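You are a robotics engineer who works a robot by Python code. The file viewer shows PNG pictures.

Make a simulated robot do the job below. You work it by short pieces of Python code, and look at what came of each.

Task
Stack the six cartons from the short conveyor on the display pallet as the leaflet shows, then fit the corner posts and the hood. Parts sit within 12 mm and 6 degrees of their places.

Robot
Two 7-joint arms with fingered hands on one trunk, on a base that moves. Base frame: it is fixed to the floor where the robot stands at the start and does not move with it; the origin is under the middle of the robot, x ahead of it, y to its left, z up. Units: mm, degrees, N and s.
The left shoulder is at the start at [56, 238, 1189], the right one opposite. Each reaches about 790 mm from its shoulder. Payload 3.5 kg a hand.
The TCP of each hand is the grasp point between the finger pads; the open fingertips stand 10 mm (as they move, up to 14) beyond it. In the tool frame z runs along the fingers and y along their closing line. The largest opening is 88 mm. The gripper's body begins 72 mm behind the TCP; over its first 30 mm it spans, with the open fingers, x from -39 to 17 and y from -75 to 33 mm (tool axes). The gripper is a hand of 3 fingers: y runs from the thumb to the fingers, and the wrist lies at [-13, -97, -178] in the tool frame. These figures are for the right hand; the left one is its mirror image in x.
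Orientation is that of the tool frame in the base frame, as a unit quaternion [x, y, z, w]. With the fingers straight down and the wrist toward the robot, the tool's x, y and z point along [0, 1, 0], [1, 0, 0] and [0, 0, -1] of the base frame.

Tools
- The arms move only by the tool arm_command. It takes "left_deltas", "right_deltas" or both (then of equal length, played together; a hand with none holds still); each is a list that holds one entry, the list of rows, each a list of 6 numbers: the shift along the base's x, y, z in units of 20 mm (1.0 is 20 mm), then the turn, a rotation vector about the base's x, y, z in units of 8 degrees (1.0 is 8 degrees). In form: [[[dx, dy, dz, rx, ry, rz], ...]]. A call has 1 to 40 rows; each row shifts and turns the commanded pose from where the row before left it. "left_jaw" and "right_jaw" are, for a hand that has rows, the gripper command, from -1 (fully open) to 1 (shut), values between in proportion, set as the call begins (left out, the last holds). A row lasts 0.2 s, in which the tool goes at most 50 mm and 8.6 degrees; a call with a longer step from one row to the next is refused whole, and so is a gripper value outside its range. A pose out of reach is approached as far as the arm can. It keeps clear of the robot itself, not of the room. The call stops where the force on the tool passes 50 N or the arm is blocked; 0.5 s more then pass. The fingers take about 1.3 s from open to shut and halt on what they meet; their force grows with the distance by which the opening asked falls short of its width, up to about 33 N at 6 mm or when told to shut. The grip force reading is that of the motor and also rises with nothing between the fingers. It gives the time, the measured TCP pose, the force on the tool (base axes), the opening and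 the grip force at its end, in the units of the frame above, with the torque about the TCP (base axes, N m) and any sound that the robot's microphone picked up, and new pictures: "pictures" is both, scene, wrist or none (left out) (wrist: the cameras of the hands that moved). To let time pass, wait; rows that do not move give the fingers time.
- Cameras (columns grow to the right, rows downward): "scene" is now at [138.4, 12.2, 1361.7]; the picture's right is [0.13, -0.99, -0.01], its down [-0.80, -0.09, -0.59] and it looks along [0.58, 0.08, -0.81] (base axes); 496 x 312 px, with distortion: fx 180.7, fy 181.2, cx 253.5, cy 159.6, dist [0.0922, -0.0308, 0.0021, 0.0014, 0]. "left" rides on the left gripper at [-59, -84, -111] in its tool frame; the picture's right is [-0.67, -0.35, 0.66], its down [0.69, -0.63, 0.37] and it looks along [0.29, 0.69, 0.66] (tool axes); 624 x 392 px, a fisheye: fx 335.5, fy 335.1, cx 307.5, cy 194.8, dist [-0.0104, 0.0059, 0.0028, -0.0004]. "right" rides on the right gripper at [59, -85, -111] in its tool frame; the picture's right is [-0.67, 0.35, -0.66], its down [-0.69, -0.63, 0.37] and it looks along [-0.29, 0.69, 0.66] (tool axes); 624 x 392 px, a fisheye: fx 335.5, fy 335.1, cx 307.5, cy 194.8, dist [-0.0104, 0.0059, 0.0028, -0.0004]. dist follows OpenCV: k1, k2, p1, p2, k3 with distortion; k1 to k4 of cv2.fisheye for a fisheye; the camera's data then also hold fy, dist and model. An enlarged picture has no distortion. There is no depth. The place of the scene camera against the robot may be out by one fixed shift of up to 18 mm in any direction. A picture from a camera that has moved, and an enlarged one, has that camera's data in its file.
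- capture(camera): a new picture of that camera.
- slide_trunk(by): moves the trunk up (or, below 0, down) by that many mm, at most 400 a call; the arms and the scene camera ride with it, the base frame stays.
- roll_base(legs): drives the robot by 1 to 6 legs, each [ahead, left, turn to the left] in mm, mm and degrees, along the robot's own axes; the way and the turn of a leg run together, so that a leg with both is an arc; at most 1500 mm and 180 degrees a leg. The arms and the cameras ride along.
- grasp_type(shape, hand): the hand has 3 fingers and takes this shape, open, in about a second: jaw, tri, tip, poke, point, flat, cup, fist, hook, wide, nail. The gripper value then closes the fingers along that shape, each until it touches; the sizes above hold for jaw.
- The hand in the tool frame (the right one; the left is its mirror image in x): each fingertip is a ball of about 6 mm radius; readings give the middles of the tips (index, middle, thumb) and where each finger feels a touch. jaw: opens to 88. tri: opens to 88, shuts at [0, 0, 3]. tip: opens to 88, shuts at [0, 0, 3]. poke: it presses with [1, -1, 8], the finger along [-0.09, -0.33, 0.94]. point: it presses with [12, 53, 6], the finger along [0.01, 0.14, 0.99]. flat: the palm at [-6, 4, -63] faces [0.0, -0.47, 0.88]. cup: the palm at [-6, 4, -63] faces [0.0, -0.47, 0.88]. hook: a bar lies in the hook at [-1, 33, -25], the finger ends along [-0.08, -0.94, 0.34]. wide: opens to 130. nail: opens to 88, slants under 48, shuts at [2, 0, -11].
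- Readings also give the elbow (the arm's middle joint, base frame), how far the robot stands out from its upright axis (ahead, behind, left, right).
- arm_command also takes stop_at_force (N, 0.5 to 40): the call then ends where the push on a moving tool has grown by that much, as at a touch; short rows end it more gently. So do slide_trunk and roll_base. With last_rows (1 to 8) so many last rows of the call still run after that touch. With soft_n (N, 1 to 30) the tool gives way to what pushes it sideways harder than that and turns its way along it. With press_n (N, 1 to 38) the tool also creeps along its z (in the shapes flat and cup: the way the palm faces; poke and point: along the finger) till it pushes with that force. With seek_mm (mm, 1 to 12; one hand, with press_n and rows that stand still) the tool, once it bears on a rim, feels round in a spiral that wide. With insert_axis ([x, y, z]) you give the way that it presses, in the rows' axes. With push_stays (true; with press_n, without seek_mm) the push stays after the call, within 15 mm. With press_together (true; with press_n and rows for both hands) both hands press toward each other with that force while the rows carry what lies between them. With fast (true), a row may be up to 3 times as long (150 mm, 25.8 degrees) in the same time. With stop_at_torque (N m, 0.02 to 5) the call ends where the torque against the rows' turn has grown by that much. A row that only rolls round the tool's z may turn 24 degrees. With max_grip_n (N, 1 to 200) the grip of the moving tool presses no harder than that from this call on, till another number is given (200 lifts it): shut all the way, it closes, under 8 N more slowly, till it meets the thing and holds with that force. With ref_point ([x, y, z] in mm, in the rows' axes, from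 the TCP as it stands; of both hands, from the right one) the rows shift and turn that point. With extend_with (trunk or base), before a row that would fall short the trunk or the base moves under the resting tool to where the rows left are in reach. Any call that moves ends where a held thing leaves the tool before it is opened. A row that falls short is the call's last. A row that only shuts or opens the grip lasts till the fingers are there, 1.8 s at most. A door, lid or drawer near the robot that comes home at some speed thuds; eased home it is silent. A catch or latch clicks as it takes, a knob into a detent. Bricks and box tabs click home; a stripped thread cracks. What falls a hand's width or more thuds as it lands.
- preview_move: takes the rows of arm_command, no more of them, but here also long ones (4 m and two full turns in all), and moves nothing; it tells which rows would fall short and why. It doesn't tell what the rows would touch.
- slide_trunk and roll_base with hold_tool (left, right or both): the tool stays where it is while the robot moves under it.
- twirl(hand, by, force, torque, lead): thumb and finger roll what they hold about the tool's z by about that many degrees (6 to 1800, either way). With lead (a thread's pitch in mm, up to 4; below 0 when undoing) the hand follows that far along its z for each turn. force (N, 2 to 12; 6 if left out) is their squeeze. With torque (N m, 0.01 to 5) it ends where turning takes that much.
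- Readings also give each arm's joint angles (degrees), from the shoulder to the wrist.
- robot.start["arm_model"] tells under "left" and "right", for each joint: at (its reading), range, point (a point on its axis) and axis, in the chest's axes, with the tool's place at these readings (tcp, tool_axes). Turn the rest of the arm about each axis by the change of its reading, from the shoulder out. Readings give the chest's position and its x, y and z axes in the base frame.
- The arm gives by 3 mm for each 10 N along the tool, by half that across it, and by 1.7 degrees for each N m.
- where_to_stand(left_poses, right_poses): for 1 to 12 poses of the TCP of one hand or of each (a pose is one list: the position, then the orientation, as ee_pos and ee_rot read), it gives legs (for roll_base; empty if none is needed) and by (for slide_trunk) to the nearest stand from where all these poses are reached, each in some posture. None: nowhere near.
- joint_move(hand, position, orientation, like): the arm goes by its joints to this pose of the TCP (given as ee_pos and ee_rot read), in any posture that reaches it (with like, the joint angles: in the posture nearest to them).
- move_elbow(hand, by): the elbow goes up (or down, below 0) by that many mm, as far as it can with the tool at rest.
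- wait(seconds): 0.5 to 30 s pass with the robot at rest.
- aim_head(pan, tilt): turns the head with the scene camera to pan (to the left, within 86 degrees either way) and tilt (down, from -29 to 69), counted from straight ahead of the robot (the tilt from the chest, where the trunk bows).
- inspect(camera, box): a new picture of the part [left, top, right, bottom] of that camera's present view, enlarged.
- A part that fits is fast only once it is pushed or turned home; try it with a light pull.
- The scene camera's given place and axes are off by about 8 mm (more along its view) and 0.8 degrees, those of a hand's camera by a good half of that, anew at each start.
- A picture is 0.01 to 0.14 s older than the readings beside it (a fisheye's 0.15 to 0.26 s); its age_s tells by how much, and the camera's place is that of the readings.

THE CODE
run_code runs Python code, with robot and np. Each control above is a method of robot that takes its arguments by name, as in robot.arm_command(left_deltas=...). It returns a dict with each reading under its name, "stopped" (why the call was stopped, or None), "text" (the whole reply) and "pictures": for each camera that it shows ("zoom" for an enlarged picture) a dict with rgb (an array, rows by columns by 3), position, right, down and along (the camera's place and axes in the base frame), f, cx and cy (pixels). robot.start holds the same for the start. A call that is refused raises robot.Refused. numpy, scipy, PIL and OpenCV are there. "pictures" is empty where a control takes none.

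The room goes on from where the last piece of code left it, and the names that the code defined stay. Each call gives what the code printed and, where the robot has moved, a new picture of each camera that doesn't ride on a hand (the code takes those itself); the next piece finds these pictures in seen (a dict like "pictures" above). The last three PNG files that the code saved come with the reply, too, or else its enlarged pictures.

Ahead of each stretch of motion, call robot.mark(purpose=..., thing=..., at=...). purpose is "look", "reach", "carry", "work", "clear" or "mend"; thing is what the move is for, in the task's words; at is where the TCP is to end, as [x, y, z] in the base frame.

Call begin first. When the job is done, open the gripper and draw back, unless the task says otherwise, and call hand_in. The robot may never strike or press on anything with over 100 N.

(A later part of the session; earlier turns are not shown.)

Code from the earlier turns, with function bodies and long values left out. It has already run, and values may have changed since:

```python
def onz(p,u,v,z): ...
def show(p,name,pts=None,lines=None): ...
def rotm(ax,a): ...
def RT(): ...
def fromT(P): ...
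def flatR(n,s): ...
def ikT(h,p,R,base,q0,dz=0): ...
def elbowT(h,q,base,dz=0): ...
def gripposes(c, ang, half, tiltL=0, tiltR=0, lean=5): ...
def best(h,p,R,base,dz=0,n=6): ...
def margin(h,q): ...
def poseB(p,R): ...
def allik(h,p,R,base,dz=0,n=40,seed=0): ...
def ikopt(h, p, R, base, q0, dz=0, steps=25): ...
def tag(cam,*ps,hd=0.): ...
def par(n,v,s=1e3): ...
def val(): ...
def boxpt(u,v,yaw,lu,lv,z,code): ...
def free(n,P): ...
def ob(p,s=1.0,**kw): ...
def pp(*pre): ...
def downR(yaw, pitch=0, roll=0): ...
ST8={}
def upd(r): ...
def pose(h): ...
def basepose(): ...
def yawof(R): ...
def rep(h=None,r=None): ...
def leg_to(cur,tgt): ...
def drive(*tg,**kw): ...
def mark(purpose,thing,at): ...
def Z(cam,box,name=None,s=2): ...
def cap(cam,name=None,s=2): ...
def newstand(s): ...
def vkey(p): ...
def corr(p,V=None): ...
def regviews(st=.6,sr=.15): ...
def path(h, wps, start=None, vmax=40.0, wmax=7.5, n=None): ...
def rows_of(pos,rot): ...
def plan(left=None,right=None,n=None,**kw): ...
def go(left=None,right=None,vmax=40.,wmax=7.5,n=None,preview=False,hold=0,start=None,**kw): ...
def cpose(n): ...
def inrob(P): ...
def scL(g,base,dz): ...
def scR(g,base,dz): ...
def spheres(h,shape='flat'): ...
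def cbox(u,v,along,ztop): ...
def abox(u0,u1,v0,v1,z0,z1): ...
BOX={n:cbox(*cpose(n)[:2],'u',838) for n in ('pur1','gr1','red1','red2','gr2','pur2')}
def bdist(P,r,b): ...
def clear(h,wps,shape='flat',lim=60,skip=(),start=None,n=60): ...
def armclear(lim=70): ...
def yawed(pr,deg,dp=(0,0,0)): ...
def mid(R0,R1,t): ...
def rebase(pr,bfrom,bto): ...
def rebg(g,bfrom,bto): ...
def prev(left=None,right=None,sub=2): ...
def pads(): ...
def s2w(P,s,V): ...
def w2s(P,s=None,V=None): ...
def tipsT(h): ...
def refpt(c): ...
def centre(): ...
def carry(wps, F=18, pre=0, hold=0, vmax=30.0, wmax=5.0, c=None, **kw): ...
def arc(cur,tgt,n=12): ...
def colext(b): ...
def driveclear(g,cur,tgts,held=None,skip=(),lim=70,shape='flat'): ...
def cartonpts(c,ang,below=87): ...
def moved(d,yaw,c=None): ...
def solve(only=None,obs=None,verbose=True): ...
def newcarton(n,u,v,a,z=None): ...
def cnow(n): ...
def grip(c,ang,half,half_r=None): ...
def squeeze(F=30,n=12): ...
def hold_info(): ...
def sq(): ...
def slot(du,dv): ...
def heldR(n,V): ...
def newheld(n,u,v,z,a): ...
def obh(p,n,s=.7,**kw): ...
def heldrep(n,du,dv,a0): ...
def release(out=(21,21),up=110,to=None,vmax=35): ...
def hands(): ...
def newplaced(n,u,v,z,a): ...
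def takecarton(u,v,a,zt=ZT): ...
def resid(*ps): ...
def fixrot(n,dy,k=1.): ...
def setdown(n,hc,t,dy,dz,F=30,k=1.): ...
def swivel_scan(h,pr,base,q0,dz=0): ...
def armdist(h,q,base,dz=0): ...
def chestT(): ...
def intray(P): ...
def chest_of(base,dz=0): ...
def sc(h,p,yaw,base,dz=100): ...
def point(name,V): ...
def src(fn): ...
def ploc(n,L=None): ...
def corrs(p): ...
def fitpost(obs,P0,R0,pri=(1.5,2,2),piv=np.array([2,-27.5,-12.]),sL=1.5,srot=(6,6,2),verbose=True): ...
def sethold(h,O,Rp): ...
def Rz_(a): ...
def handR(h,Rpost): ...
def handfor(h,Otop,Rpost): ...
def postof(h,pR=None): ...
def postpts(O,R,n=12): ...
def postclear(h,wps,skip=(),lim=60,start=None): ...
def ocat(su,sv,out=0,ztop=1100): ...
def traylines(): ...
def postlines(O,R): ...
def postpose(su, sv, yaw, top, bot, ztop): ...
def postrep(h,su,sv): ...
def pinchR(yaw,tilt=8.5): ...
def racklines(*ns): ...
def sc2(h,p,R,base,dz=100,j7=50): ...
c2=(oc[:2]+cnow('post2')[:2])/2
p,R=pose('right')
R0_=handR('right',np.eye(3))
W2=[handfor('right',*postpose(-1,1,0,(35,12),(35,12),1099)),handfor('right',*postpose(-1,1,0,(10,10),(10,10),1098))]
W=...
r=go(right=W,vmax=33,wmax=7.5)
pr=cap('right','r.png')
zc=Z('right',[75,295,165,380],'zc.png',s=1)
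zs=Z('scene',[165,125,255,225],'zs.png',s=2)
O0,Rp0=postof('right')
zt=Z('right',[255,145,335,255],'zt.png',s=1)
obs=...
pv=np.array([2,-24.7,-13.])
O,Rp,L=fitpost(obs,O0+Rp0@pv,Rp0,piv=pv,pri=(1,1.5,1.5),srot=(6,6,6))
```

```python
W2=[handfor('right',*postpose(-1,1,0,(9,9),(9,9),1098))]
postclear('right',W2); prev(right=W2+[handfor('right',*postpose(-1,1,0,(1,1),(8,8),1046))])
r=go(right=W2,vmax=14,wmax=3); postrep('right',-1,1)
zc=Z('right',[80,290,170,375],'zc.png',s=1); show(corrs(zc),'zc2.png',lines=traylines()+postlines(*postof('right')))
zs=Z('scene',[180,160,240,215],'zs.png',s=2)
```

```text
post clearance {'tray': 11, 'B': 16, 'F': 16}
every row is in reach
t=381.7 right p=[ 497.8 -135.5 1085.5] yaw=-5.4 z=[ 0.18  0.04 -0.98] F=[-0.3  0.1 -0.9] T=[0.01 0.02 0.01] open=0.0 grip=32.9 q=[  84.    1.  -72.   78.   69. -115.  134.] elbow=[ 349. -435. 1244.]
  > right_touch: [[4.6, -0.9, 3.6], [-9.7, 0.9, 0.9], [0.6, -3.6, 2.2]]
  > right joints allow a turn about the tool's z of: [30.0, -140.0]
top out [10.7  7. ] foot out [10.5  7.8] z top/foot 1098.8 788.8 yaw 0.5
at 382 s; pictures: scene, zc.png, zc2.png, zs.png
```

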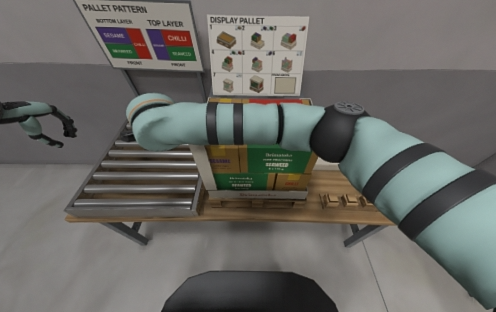

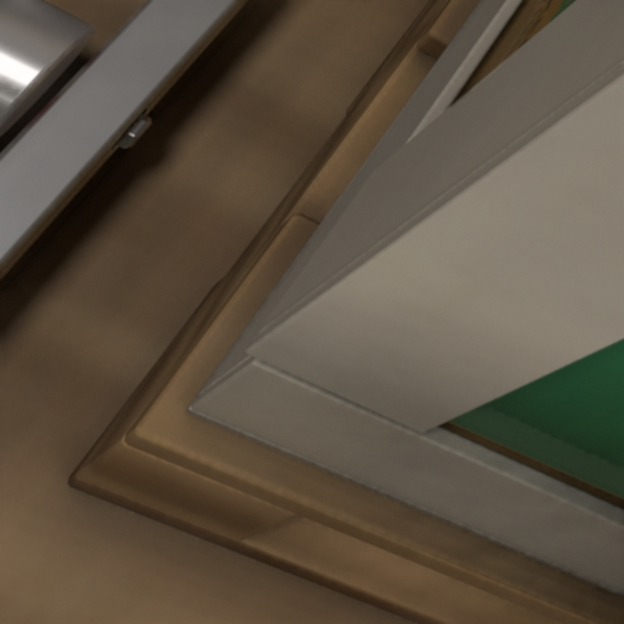

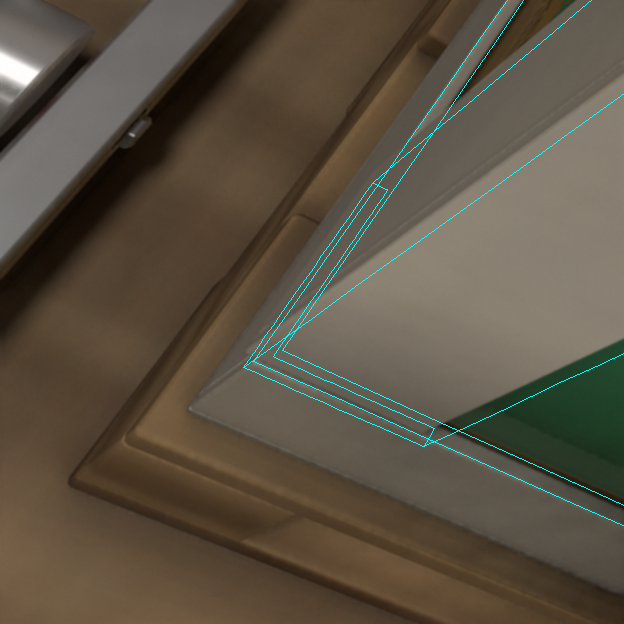

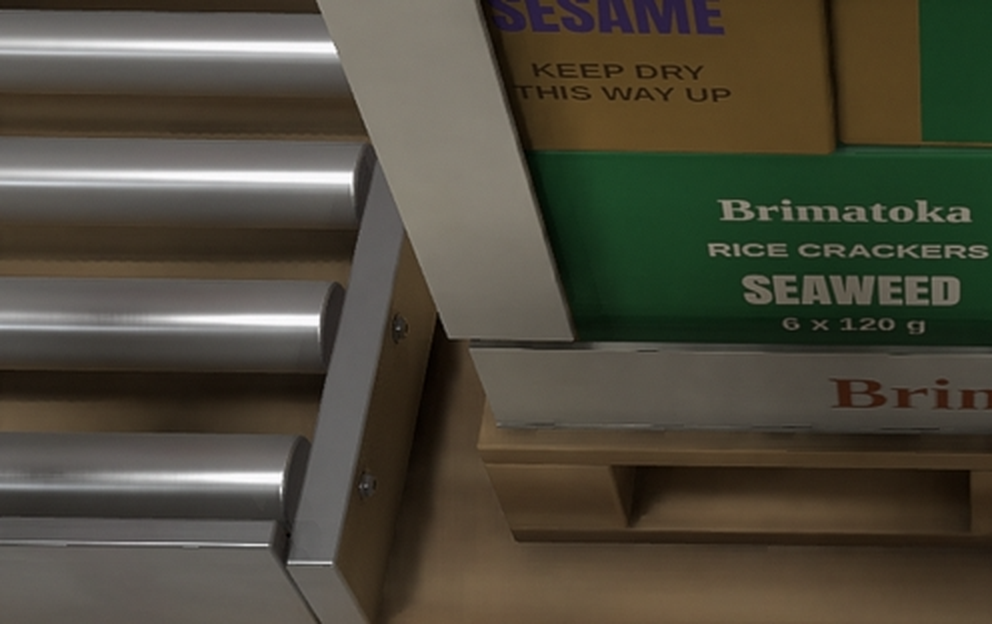

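```python
r=go(right=[handfor('right',*postpose(-1,1,0,(2,2),(-2,-6),1096))],vmax=6,wmax=1); postrep('right',-1,1)
r=go(right=[handfor('right',*postpose(-1,1,0,(2,2),(-2,-6),1070))],vmax=6,wmax=1,stop_at_force=4); postrep('right',-1,1)
zc=Z('right',[80,290,170,375],'zc.png',s=1); zs=Z('scene',[180,160,240,215],'zs.png',s=2)
```

```text
t=383.0 right p=[ 507.8 -140.  1082.8] yaw=-5.6 z=[ 0.19  0.   -0.98] F=[ 0.5  0.8 -1.1] T=[ 0.02  0.06 -0.01] open=0.0 grip=33.1 q=[  84.    1.  -72.   76.   68. -115.  133.] elbow=[ 352. -431. 1245.]
  > right_touch: [[4.9, -0.1, 3.0], [-9.8, 0.7, 1.7], [0.3, -3.9, 1.3]]
  > right joints allow a turn about the tool's z of: [30.0, -140.0]
top out [0.6 2.9] foot out [-2.3 -6.1] z top/foot 1095.3 785.5 yaw -0.0
t=384.7 right p=[ 505.4 -142.1 1056. ] yaw=-5.0 z=[ 0.2   0.   -0.98] F=[-0.6  0.3 -1.1] T=[ 0.01 -0.01  0.01] open=0.0 grip=33.2 q=[  82.    0.  -75.   76.   65. -112.  133.] elbow=[ 348. -433. 1232.]
  > right_touch: [[5.0, 0.4, 3.0], [-9.8, 0.5, 2.8], [0.0, -3.8, 1.8]]
  > right joints allow a turn about the tool's z of: [30.0, -140.0]
top out [3.3 0.8] foot out [-1.  -8.3] z top/foot 1068.5 758.7 yaw 0.6
at 385 s; pictures: scene, zc.png, zs.png
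```

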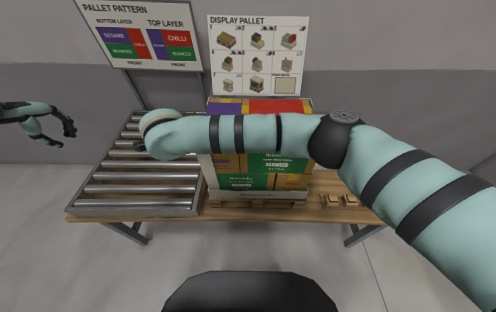

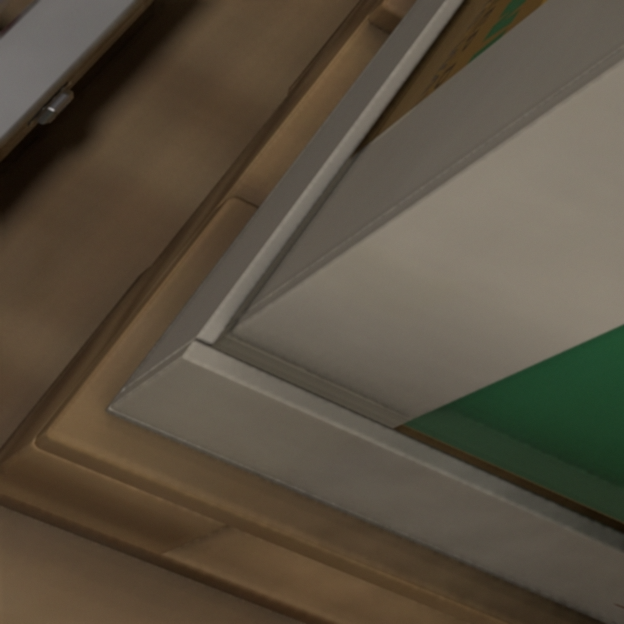

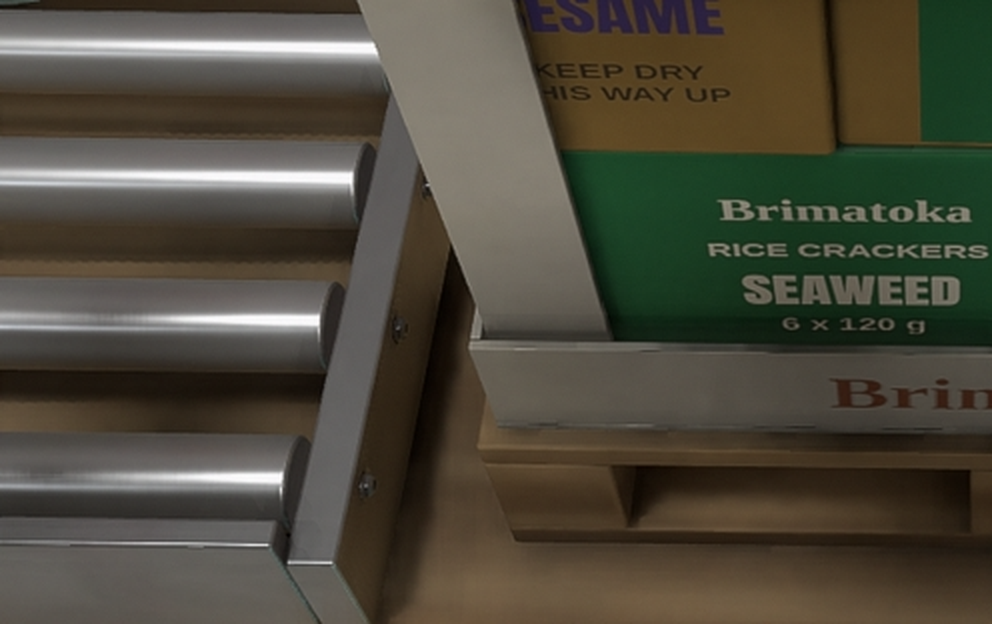

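```python
r=go(right=[handfor('right',*postpose(-1,1,0,(1.5,1),(10,6),1066))],vmax=6,wmax=1); postrep('right',-1,1)
r=go(right=[handfor('right',*postpose(-1,1,0,(1.5,1),(10,6),1048))],vmax=5,wmax=1,stop_at_force=4); postrep('right',-1,1)
zc=Z('right',[80,290,170,375],'zc.png',s=1); pr=cap('right','r.png')
```

```text
t=386.4 right p=[ 507.2 -141.4 1052.3] yaw=-5.6 z=[ 0.16  0.06 -0.99] F=[ 0.9 -0.7 -1. ] T=[-0.03 -0.03 -0.01] open=0.0 grip=32.9 q=[  81.    1.  -74.   76.   65. -108.  132.] elbow=[ 350. -443. 1234.]
  > right_touch: [[5.3, -0.5, 3.0], [-10.4, 0.9, 1.9], [-0.1, -4.1, 2.2]]
  > right joints allow a turn about the tool's z of: [40.0, -140.0]
top out [0.9 0.9] foot out [9.2 8.1] z top/foot 1066.1 756.3 yaw 0.4
t=387.9 right p=[ 506.2 -140.4 1036.9] yaw=-6.1 z=[ 0.15  0.04 -0.99] F=[-0.1  0.5  0.8] T=[-0.04 -0.03  0.03] open=0.0 grip=33.1 q=[  80.    0.  -76.   74.   63. -107.  132.] elbow=[ 346. -437. 1222.]
  > right_touch: [[5.4, -0.5, 3.2], [-11.6, 1.0, 1.8], [-0.5, -4.1, 2.4]]
  > right joints allow a turn about the tool's z of: [30.0, -140.0]
top out [1.7 2. ] foot out [10.2  6.4] z top/foot 1050.5 740.6 yaw -0.1
at 388 s; pictures: scene, zc.png, r.png
```

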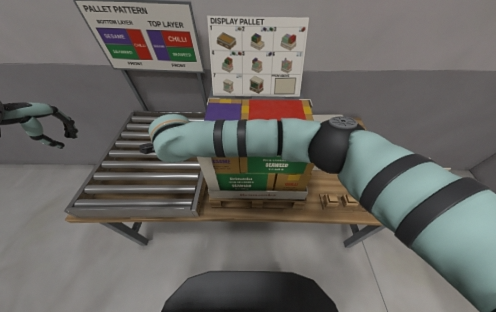

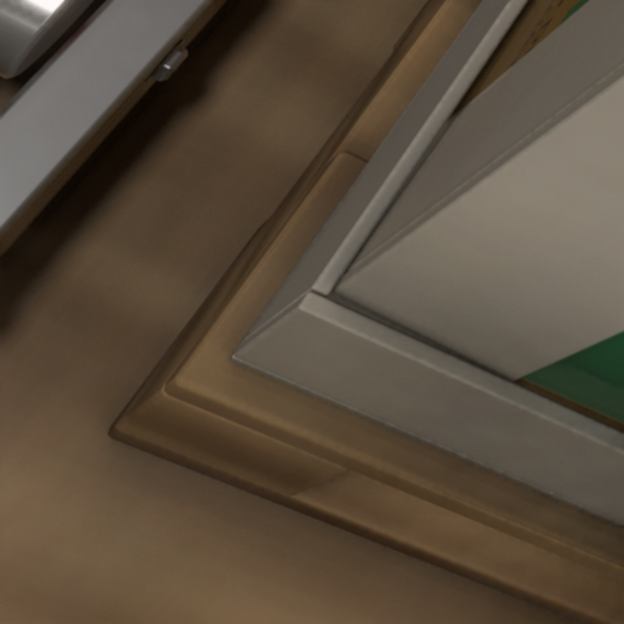

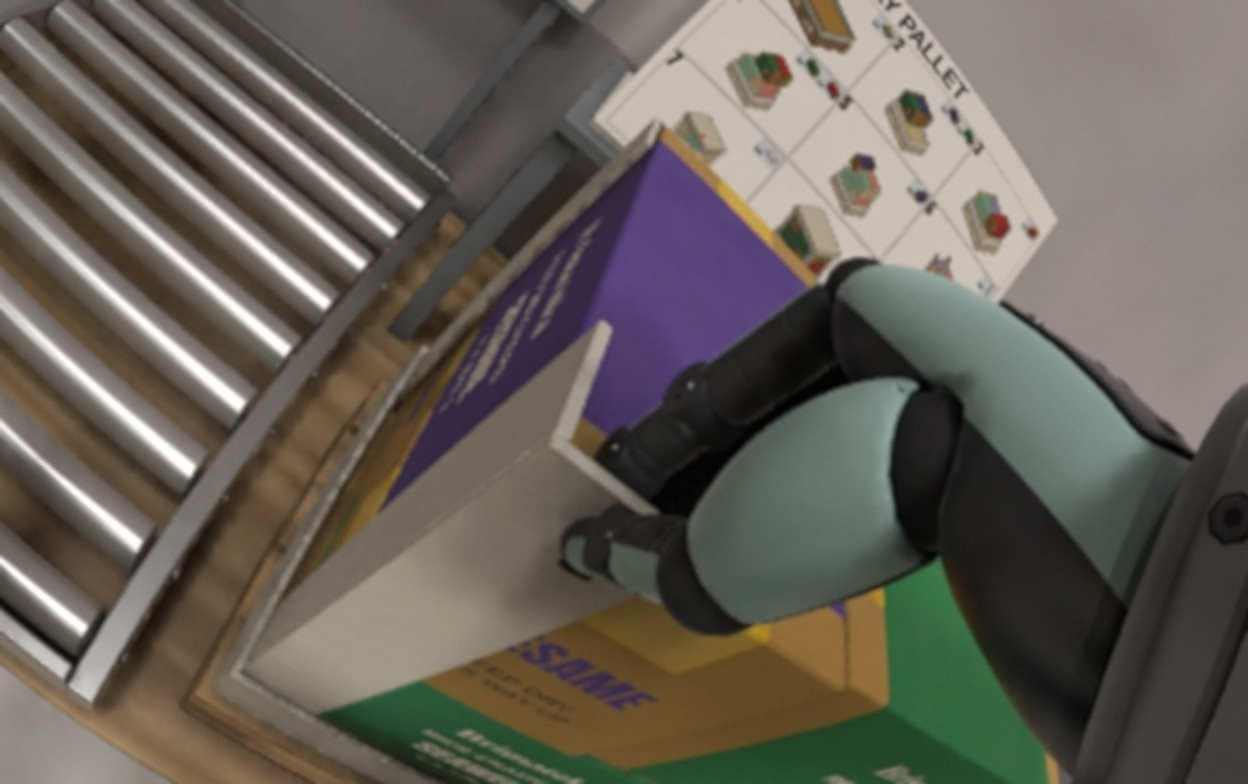

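```python
zt=Z('right',[255,145,335,255],'zt.png',s=1); zc=Z('right',[100,300,150,355],'zc.png',s=1); zs=Z('scene',[195,175,235,205],'zs.png',s=2)
O0,Rp0=postof('right')
show(corrs(zc),'zc2.png',lines=traylines()+postlines(O0,Rp0)); show(corrs(zt),'zt2.png',lines=postlines(O0,Rp0)); show(zc,'zc.png')
```

```text
at 388 s; pictures: zc2.png, zt2.png, zc.png
```

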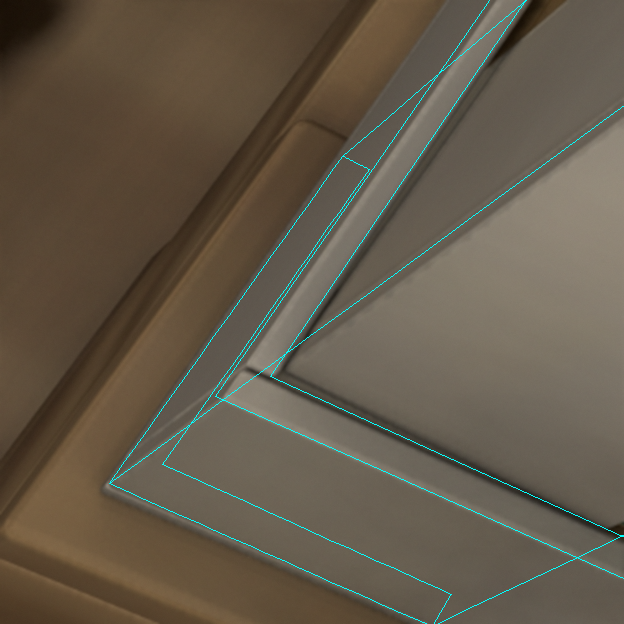

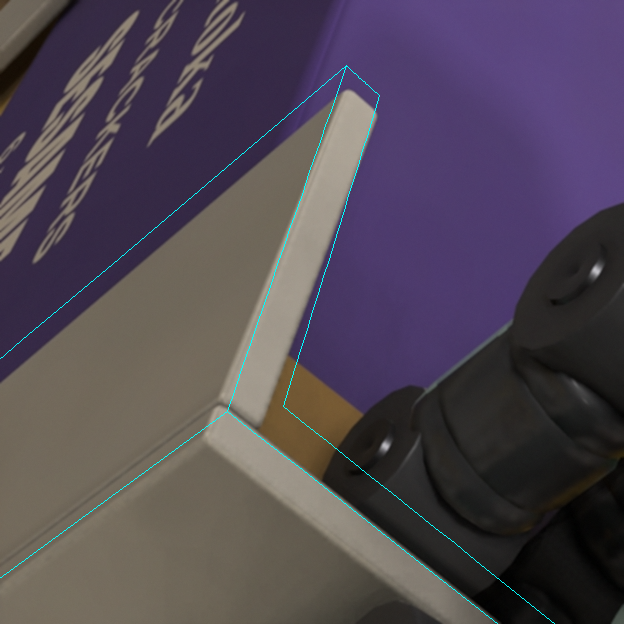

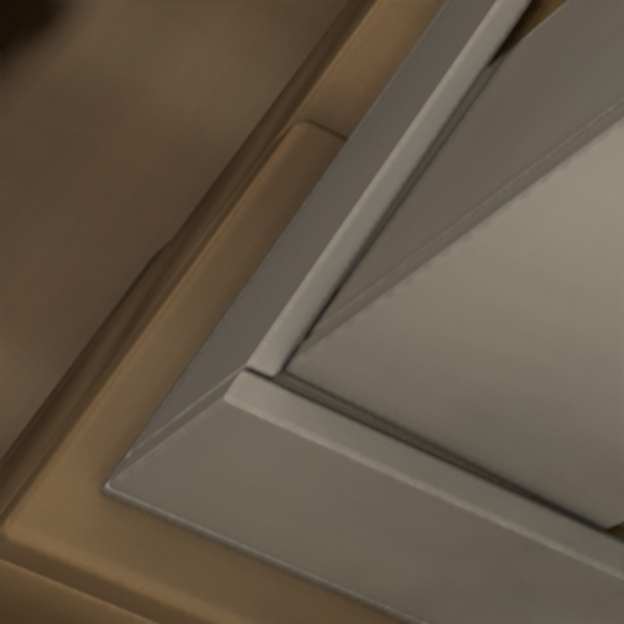

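```python
r=upd(robot.arm_command(right_deltas=[[[0,0,-.075,0,0,0]]*2+[[0]*6]*3],stop_at_force=4)); rep('right',r); postrep('right',-1,1)
```

```text
STOPPED: stopped in row 3 (right hand): the force on the tool changed by as much as was asked; the commanded pose now lies on the row's line, as far along as the tool got
t=389.4 right p=[ 506.4 -140.2 1037.1] yaw=-6.1 z=[ 0.15  0.04 -0.99] F=[-0.3 -0.8  0.2] T=[-0.01 -0.05  0.  ] open=0.0 grip=33.2 q=[  80.    0.  -76.   74.   63. -107.  132.] elbow=[ 346. -437. 1222.]
  > right_touch: [[3.6, -0.8, 3.0], [-11.8, 1.8, 2.5], [0.1, -4.8, 1.3]]
  > right joints allow a turn about the tool's z of: [30.0, -140.0]
  > stopped in row 3 (right hand): the force on the tool changed by as much as was asked; the commanded pose now lies on the row's line, as far along as the tool got
top out [1.5 2.2] foot out [10.1  6.6] z top/foot 1050.7 740.8 yaw -0.1
at 389 s; pictures: scene
```

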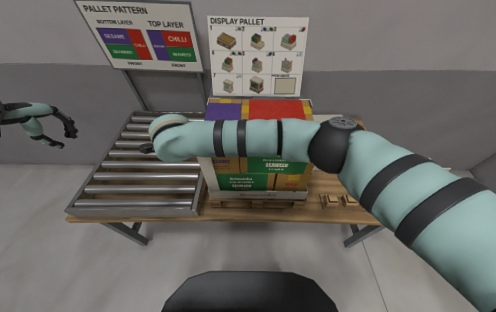

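```python
zt=Z('right',[255,145,335,255],'zt.png',s=1); zc=Z('right',[100,295,170,365],'zc.png',s=1); zs=Z('scene',[190,160,240,205],'zs.png',s=2)
```

```text
at 389 s; pictures: zt.png, zc.png, zs.png
```

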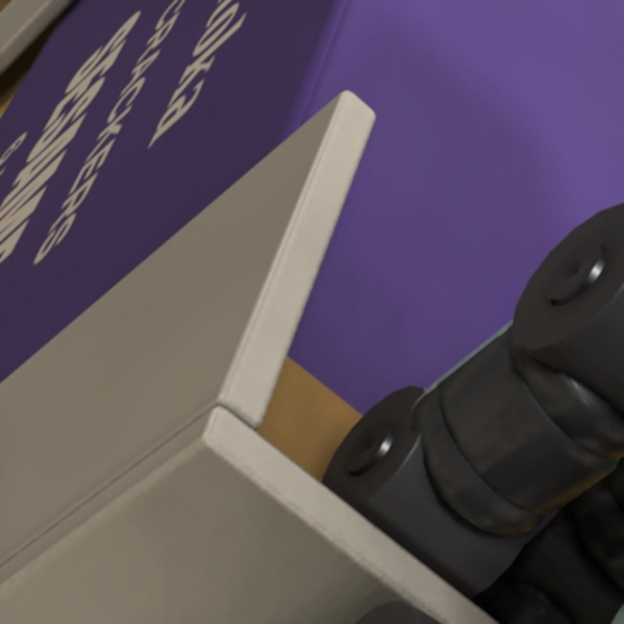

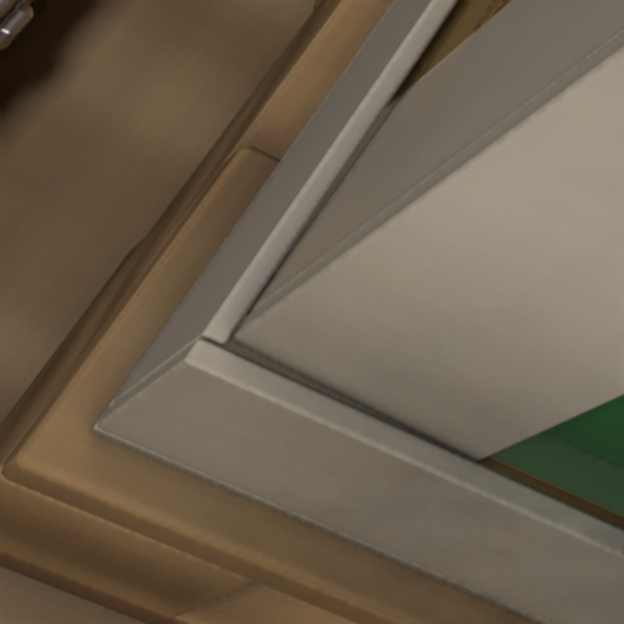

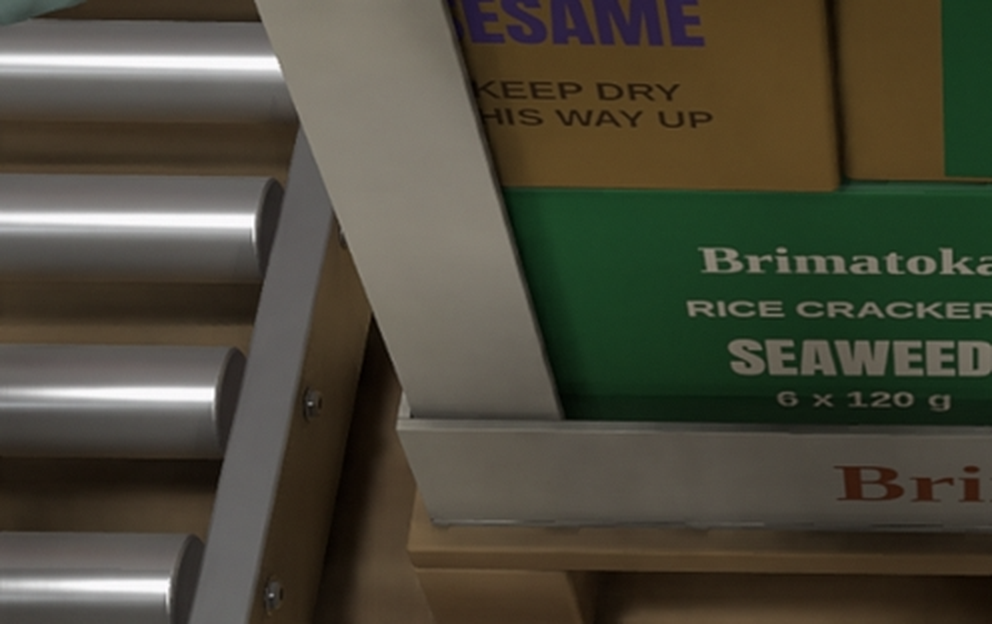

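```python
O0,Rp0=postof('right')
obs=[(zt,'OC_t',202,441,.25),(zt,'UE_t',345,88,.25),(zt,'UI_t',378,114,.25),(zt,'IC_t',258,429,.25),(zt,'OC_e',0,598,.3),(zt,'UE_e',0,380,.25),
     (zc,'OC_e',236,337,.25),(zc,'OC_e',623,50,.25),(zc,'VE_e',479,461,.25),(zc,'VE_e',623,393,.25),(zc,'UE_e',390,103,.25),(zc,'UE_e',510,0,.25),
     (zs,'OC_e',411,418,2),(zs,'VE_e',563,419,2),(zs,'OC_e',254,0,2),(zs,'VE_e',447,0,2)]
O,Rp,L=fitpost(obs,O0+Rp0@pv,Rp0,piv=pv,pri=(1.5,1.5,2),srot=(6,6,6),sL=.1)
print(Rp.round(3))
c=onz(corrs(zc),224,343,773.6); f=onz(corrs(zc),623,527,773.6); l=onz(corrs(zc),458,0,773.6); print('inner corner',c.round(1),'front',f.round(1),'left',l.round(1))
for k in ('OC','UE','VE'):
    for z in (773.6,743.5):
        a=O+Rp@ploc(k+'_t'); P=a+Rp[:,2]*(z-a[2])/Rp[2,2]; print(k,z,P.round(1))
```

```text
x [-0.44 -0.51 -2.37 -1.14 -1.93 -0.75  0.  ] sd [0.65 0.29 0.48 0.08 0.17 0.25 0.1 ]
res [ 0.5  0.1  0.3 -1.  -0.4  0.1 -0.4  1.7 -1.6  0.1 -0.5  0.2 -0.3  0.9  0.1  0.1  0.8  0.1  0.4 -0.3]
OC top [ 503.6 -118.5 1047.8] OC bot [ 505.5 -120.3  737.8] L 310.0
[[ 1.    0.01 -0.01]
 [-0.01  1.    0.01]
 [ 0.01 -0.01  1.  ]]
inner corner [ 504.9 -119.6  773.6] front [ 504.9 -192.4  773.6] left [ 567.9 -119.6  773.6]
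OC 773.6 [ 505.3 -120.1  773.6]
OC 743.5 [ 505.4 -120.2  743.5]
UE 773.6 [ 549.7 -120.7  773.6]
UE 743.5 [ 549.8 -120.9  743.5]
VE 773.6 [ 504.6 -164.4  773.6]
VE 743.5 [ 504.8 -164.6  743.5]
at 389 s; pictures: none, as the robot has not moved
```

```python
mark('mend','corner post',(506,-140,1034))
p,R=pose('right'); R2=Rz_(1.1)@rotm([1,0,0],np.radians(.5))@R
r=go(right=[(p+[0.3,-0.3,3.5],R2)],n=2)
r=upd(robot.arm_command(right_deltas=[[[0,0,-.11,0,0,0]]*3+[[0]*6]*2],stop_at_force=4)); rep('right',r); postrep('right',-1,1)
zc=Z('right',[100,295,170,365],'zc.png',s=1)
```

```text
t=390.1 right p=[ 506.7 -141.9 1038.7] yaw=-5.1 z=[ 0.15  0.06 -0.99] F=[ 0.5  0.2 -0.4] T=[-0.02 -0.    0.01] open=0.0 grip=32.8 q=[  80.    1.  -75.   76.   63. -106.  131.] elbow=[ 345. -442. 1223.]
  > right_touch: [[4.9, -1.4, 3.0], [-8.0, 0.9, 2.1], [-0.3, -3.9, 2.1]]
  > right joints allow a turn about the tool's z of: [40.0, -140.0]
STOPPED: stopped in row 4 (right hand): the force on the tool changed by as much as was asked; the commanded pose now lies on the row's line, as far along as the tool got
t=391.4 right p=[ 506.  -141.9 1035.8] yaw=-5.1 z=[ 0.15  0.06 -0.99] F=[ 0.5 -0.5  0.8] T=[-0.03 -0.03  0.02] open=0.0 grip=33.1 q=[  80.    1.  -76.   75.   62. -106.  131.] elbow=[ 346. -441. 1224.]
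  > right_touch: [[3.5, -0.3, 3.2], [-8.8, 1.1, 2.2], [-0.4, -4.5, 1.4]]
  > right joints allow a turn about the tool's z of: [30.0, -140.0]
  > stopped in row 4 (right hand): the force on the tool changed by as much as was asked; the commanded pose now lies on the row's line, as far along as the tool got
top out [2.3 0.3] foot out [11.4  7.4] z top/foot 1049.6 739.8 yaw 1.0
at 392 s; pictures: scene, zc.png
```

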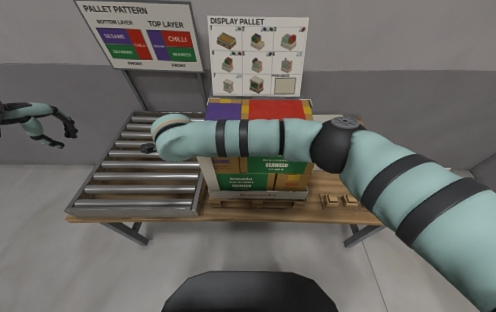

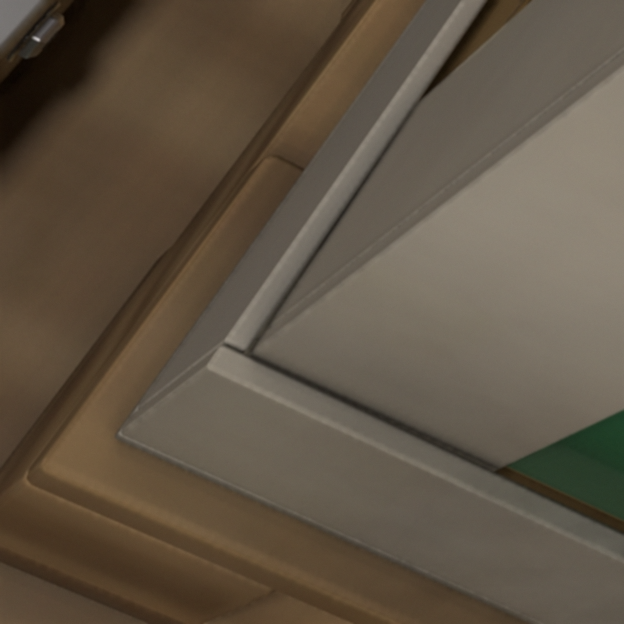

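```python
p,R=pose('right'); mark('clear','corner post',p+[-10,0,60])
r=go(right=[(p+[0,0,3],R)],n=3,right_jaw=0.32)
pr=cap('right','r.png'); zt=Z('right',[215,160,315,280],'zt.png',s=1)
```

```text
t=393.3 right p=[ 506.9 -141.  1037.4] yaw=-5.1 z=[ 0.15  0.06 -0.99] F=[0.5 0.2 0.1] T=[ 0.02 -0.02  0.02] open=29.0 grip=0.0 q=[  80.    1.  -75.   75.   62. -106.  131.] elbow=[ 345. -444. 1224.]
  > right joints allow a turn about the tool's z of: [40.0, -140.0]
at 393 s; pictures: scene, r.png, zt.png
```

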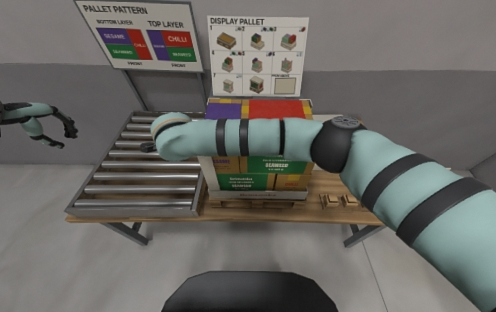

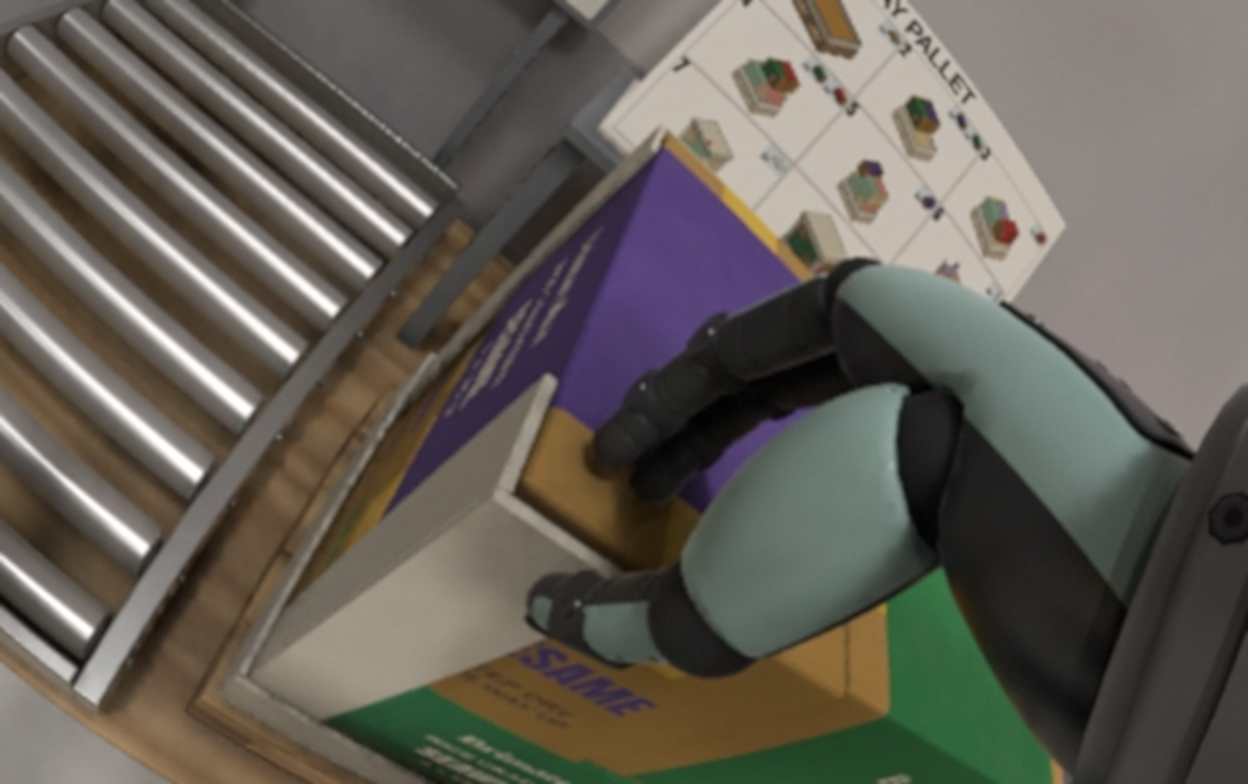

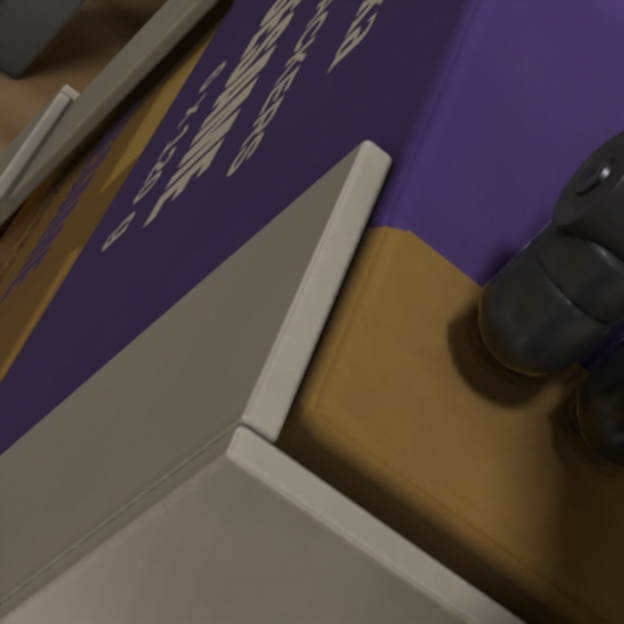

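```python
BOX['pFL']=abox(503,550,-165,-117,715,1028)
p,R=pose('right'); c3=np.array([514.6,-902.5]); pg=np.array([c3[0]+2.3,c3[1]-23.5,931.]); Rg=pinchR(-3,10)
mark('reach','corner post',pg)
W=[(p+[-5,0,42],R),(np.array([505,-400,1085.]),Rg),(np.array([505,-640,1075.]),Rg),(np.array([515,-890,1000.]),Rg),(pg+[0,0,40],Rg)]
clear('right',W,shape='jaw'); prev(right=W+[(pg,Rg),(pg+[0,0,70],Rg)],sub=3)
r=go(right=W,vmax=42); armclear()
za=Z('right',[190,185,300,305],'za.png',s=1); show(corrs(za),'za2.png',lines=racklines('post3')); ps=cap('scene','s.png')
```

```text
right clearance {'D': 50, 'F': 3, 'post3': 23, 'pFL': 2}
every row is in reach
t=398.8 right p=[ 515.4 -926.5  972. ] yaw=-3.4 z=[ 0.17 -0.01 -0.98] F=[-0.6 -0.1  0.1] T=[ 0.01  0.03 -0.04] open=29.0 grip=0.1 q=[ 30.  82. -53.  62. 133. -24. -30.] elbow=[ 148. -825. 1251.]
  > right joints allow a turn about the tool's z of: [0.0, -30.0]
left arm {}
right arm {}
at 399 s; pictures: scene, za.png, za2.png, s.png
```

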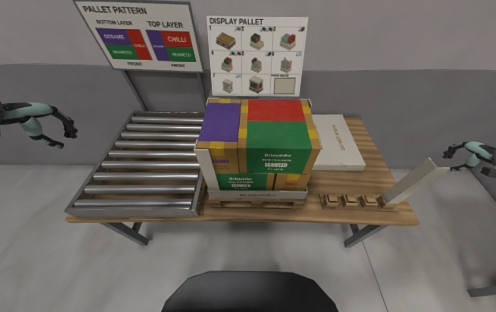

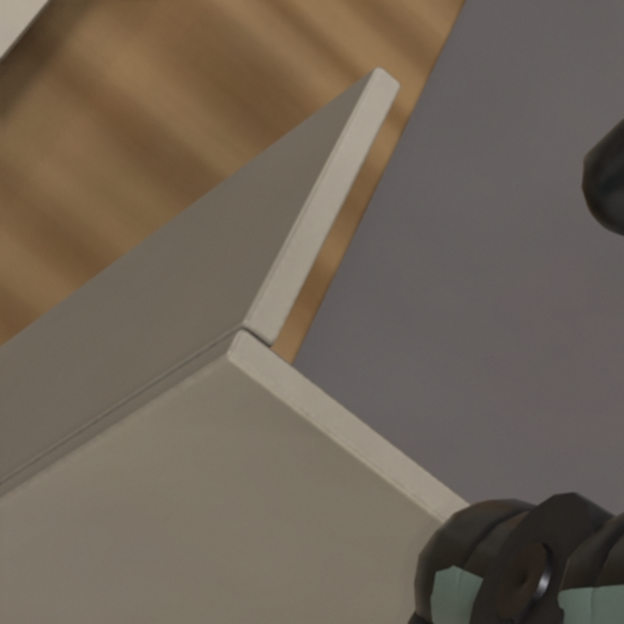

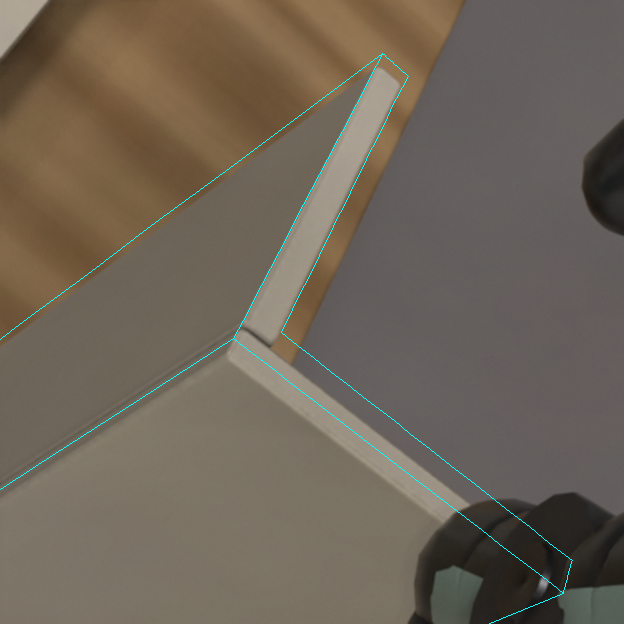

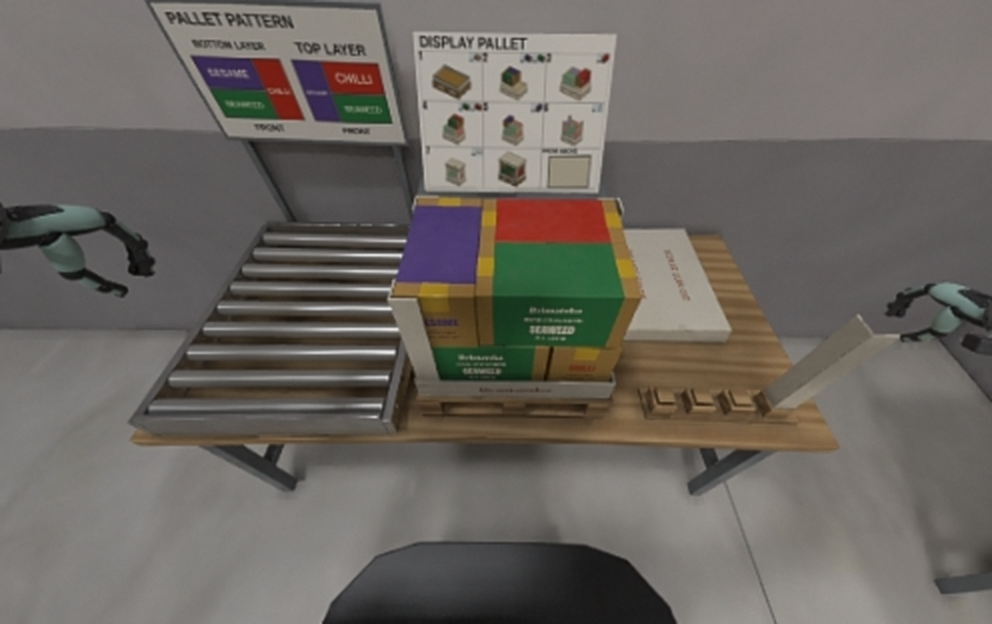

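```python
zs=Z('scene',[180,125,240,175],'zs.png',s=2); zs2=Z('scene',[195,85,325,125],'zs2.png',s=2); pl=cap('left','l.png')
```

```text
at 399 s; pictures: zs.png, zs2.png, l.png
```

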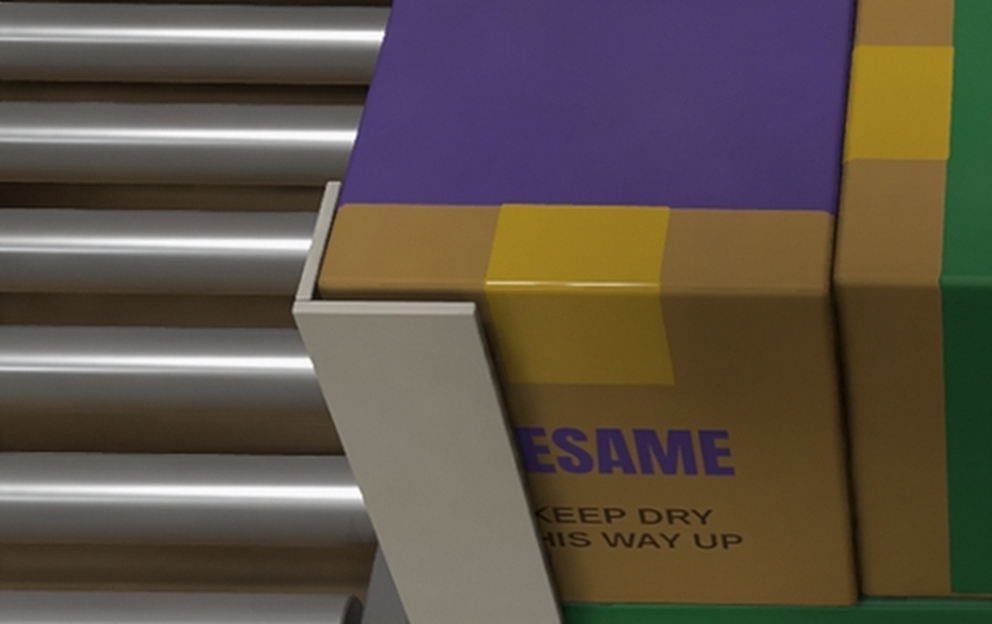

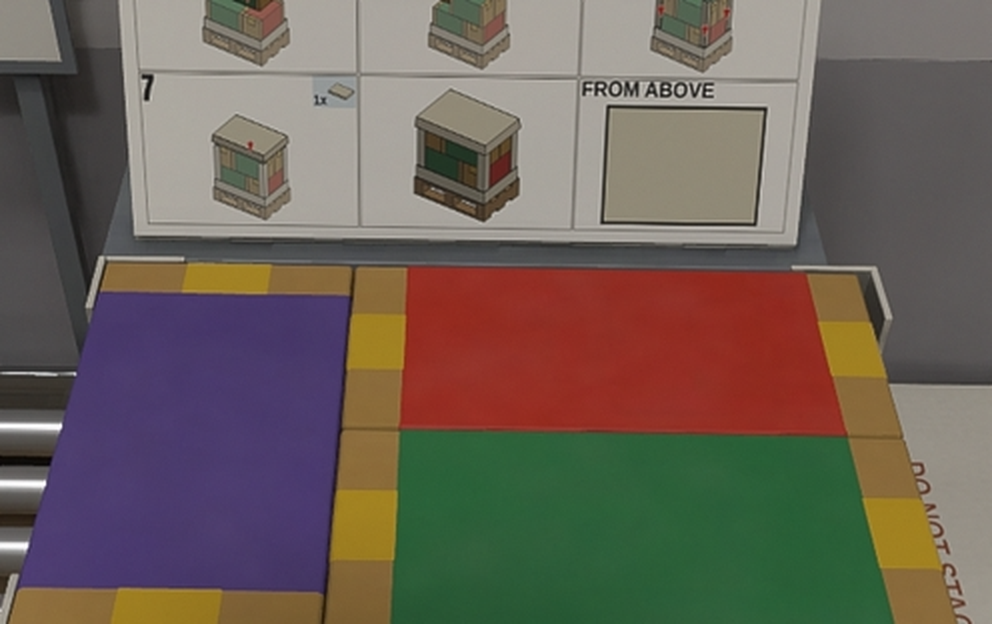

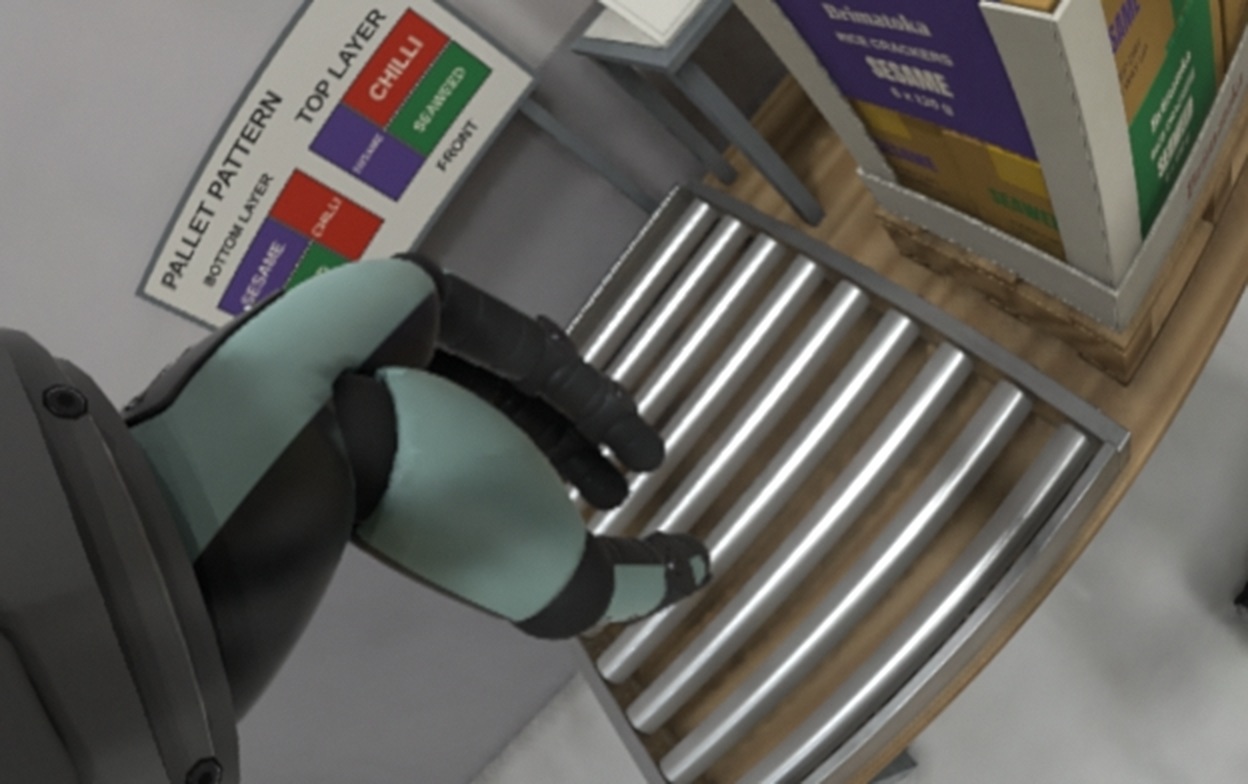

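```python
oc=onz(corrs(za),226,358,942.7); print(oc.round(1))
pg=np.array([oc[0]+2.3,oc[1]-23.5,931.])
r=go(right=[(pg,Rg)],vmax=15)
r=upd(robot.arm_command(right_deltas=[[[0]*6]],right_jaw=1.0)); rep('right',r); print(tipsT('right').round(1))
p,R=pose('right'); BOX.pop('post3',None); sethold('right',np.array([p[0]-2.5,oc[1],942.7]),np.eye(3))
W=[(p+[0,0,68],R),(np.array([512,-830,1050.]),handR('right',Rz_(20))),(np.array([505,-680,1085.]),handR('right',Rz_(65))),(np.array([505,-580,1087.]),handR('right',Rz_(90)))]
W2=[handfor('right',*postpose(-1,-1,90,(9,9),(9,9),1098))]
postclear('right',W);postclear('right',W2,start=W[-1]); clear('right',W+W2,shape='jaw'); prev(right=W+W2+[handfor('right',*postpose(-1,-1,90,(0,0),(0,0),1046))],sub=4)
```

```text
[ 512.4 -902.7  942.7]
t=400.4 right p=[ 515.1 -924.7  931.4] yaw=-2.8 z=[ 0.17 -0.   -0.98] F=[-0.  -0.3 -1. ] T=[0.03 0.01 0.03] open=29.0 grip=0.1 q=[ 28.  76. -50.  55. 137. -24. -39.] elbow=[ 157. -819. 1218.]
  > right joints allow a turn about the tool's z of: [10.0, -20.0]
t=402.3 right p=[ 516.2 -924.1  929.9] yaw=-2.8 z=[ 0.18 -0.01 -0.98] F=[ 0.4 -1.2 -0.1] T=[0.   0.   0.04] open=0.0 grip=33.0 q=[ 27.  76. -50.  55. 137. -24. -40.] elbow=[ 155. -816. 1217.]
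  > right_touch: [[4.6, 3.3, 3.2], [-7.4, 4.3, 3.6], [-0.1, 0.2, 2.8]]
  > right joints allow a turn about the tool's z of: [10.0, -20.0]
[[ 522.4 -919.5  928. ]
 [ 523.2 -932.2  928. ]
 [ 512.  -923.9  927.4]]
in tool: O [ 21.3  -1.2 -13.2] down axis [-0.   -0.18  0.98]
post clearance {'table': 3, 'tray': 22, 'C': 37, 'D': 39, 'rack': -27}
post clearance {'tray': 11, 'C': 15, 'D': 16}
right clearance {'D': 53}
every row is in reach
at 402 s; pictures: scene
```

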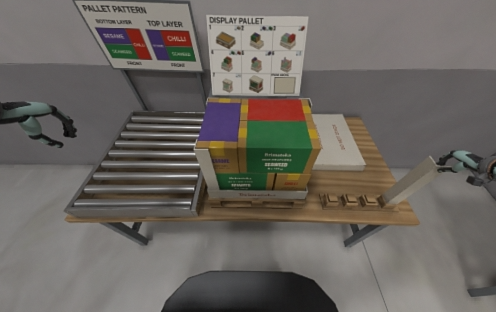

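```python
mark('carry','corner post',(530,-521,1036))
r=go(right=W,vmax=30,wmax=7.5); armclear(); postrep('right',-1,-1)
zt=Z('right',[255,145,335,255],'zt.png',s=1); zc=Z('right',[75,295,165,380],'zc.png',s=1); zs=Z('scene',[295,125,385,215],'zs.png',s=2)
```

```text
t=406.9 right p=[ 504.3 -582.  1088.1] yaw=87.2 z=[ 0.01  0.17 -0.98] F=[ 0.   0.  -0.4] T=[ 0.01 -0.01 -0.05] open=0.0 grip=32.7 q=[ 52.  70. -48.  83. 152. -85. -49.] elbow=[ 231. -787. 1257.]
  > right_touch: [[5.4, 3.8, 3.2], [-9.7, 1.8, 2.8], [0.3, -1.6, 3.3]]
  > right joints allow a turn about the tool's z of: [160.0, -30.0]
left arm {}
right arm {}
top out [25.1 61.4] foot out [25.8 62.3] z top/foot 1101.0 791.0 yaw 90.0
at 407 s; pictures: scene, zt.png, zc.png, zs.png
```

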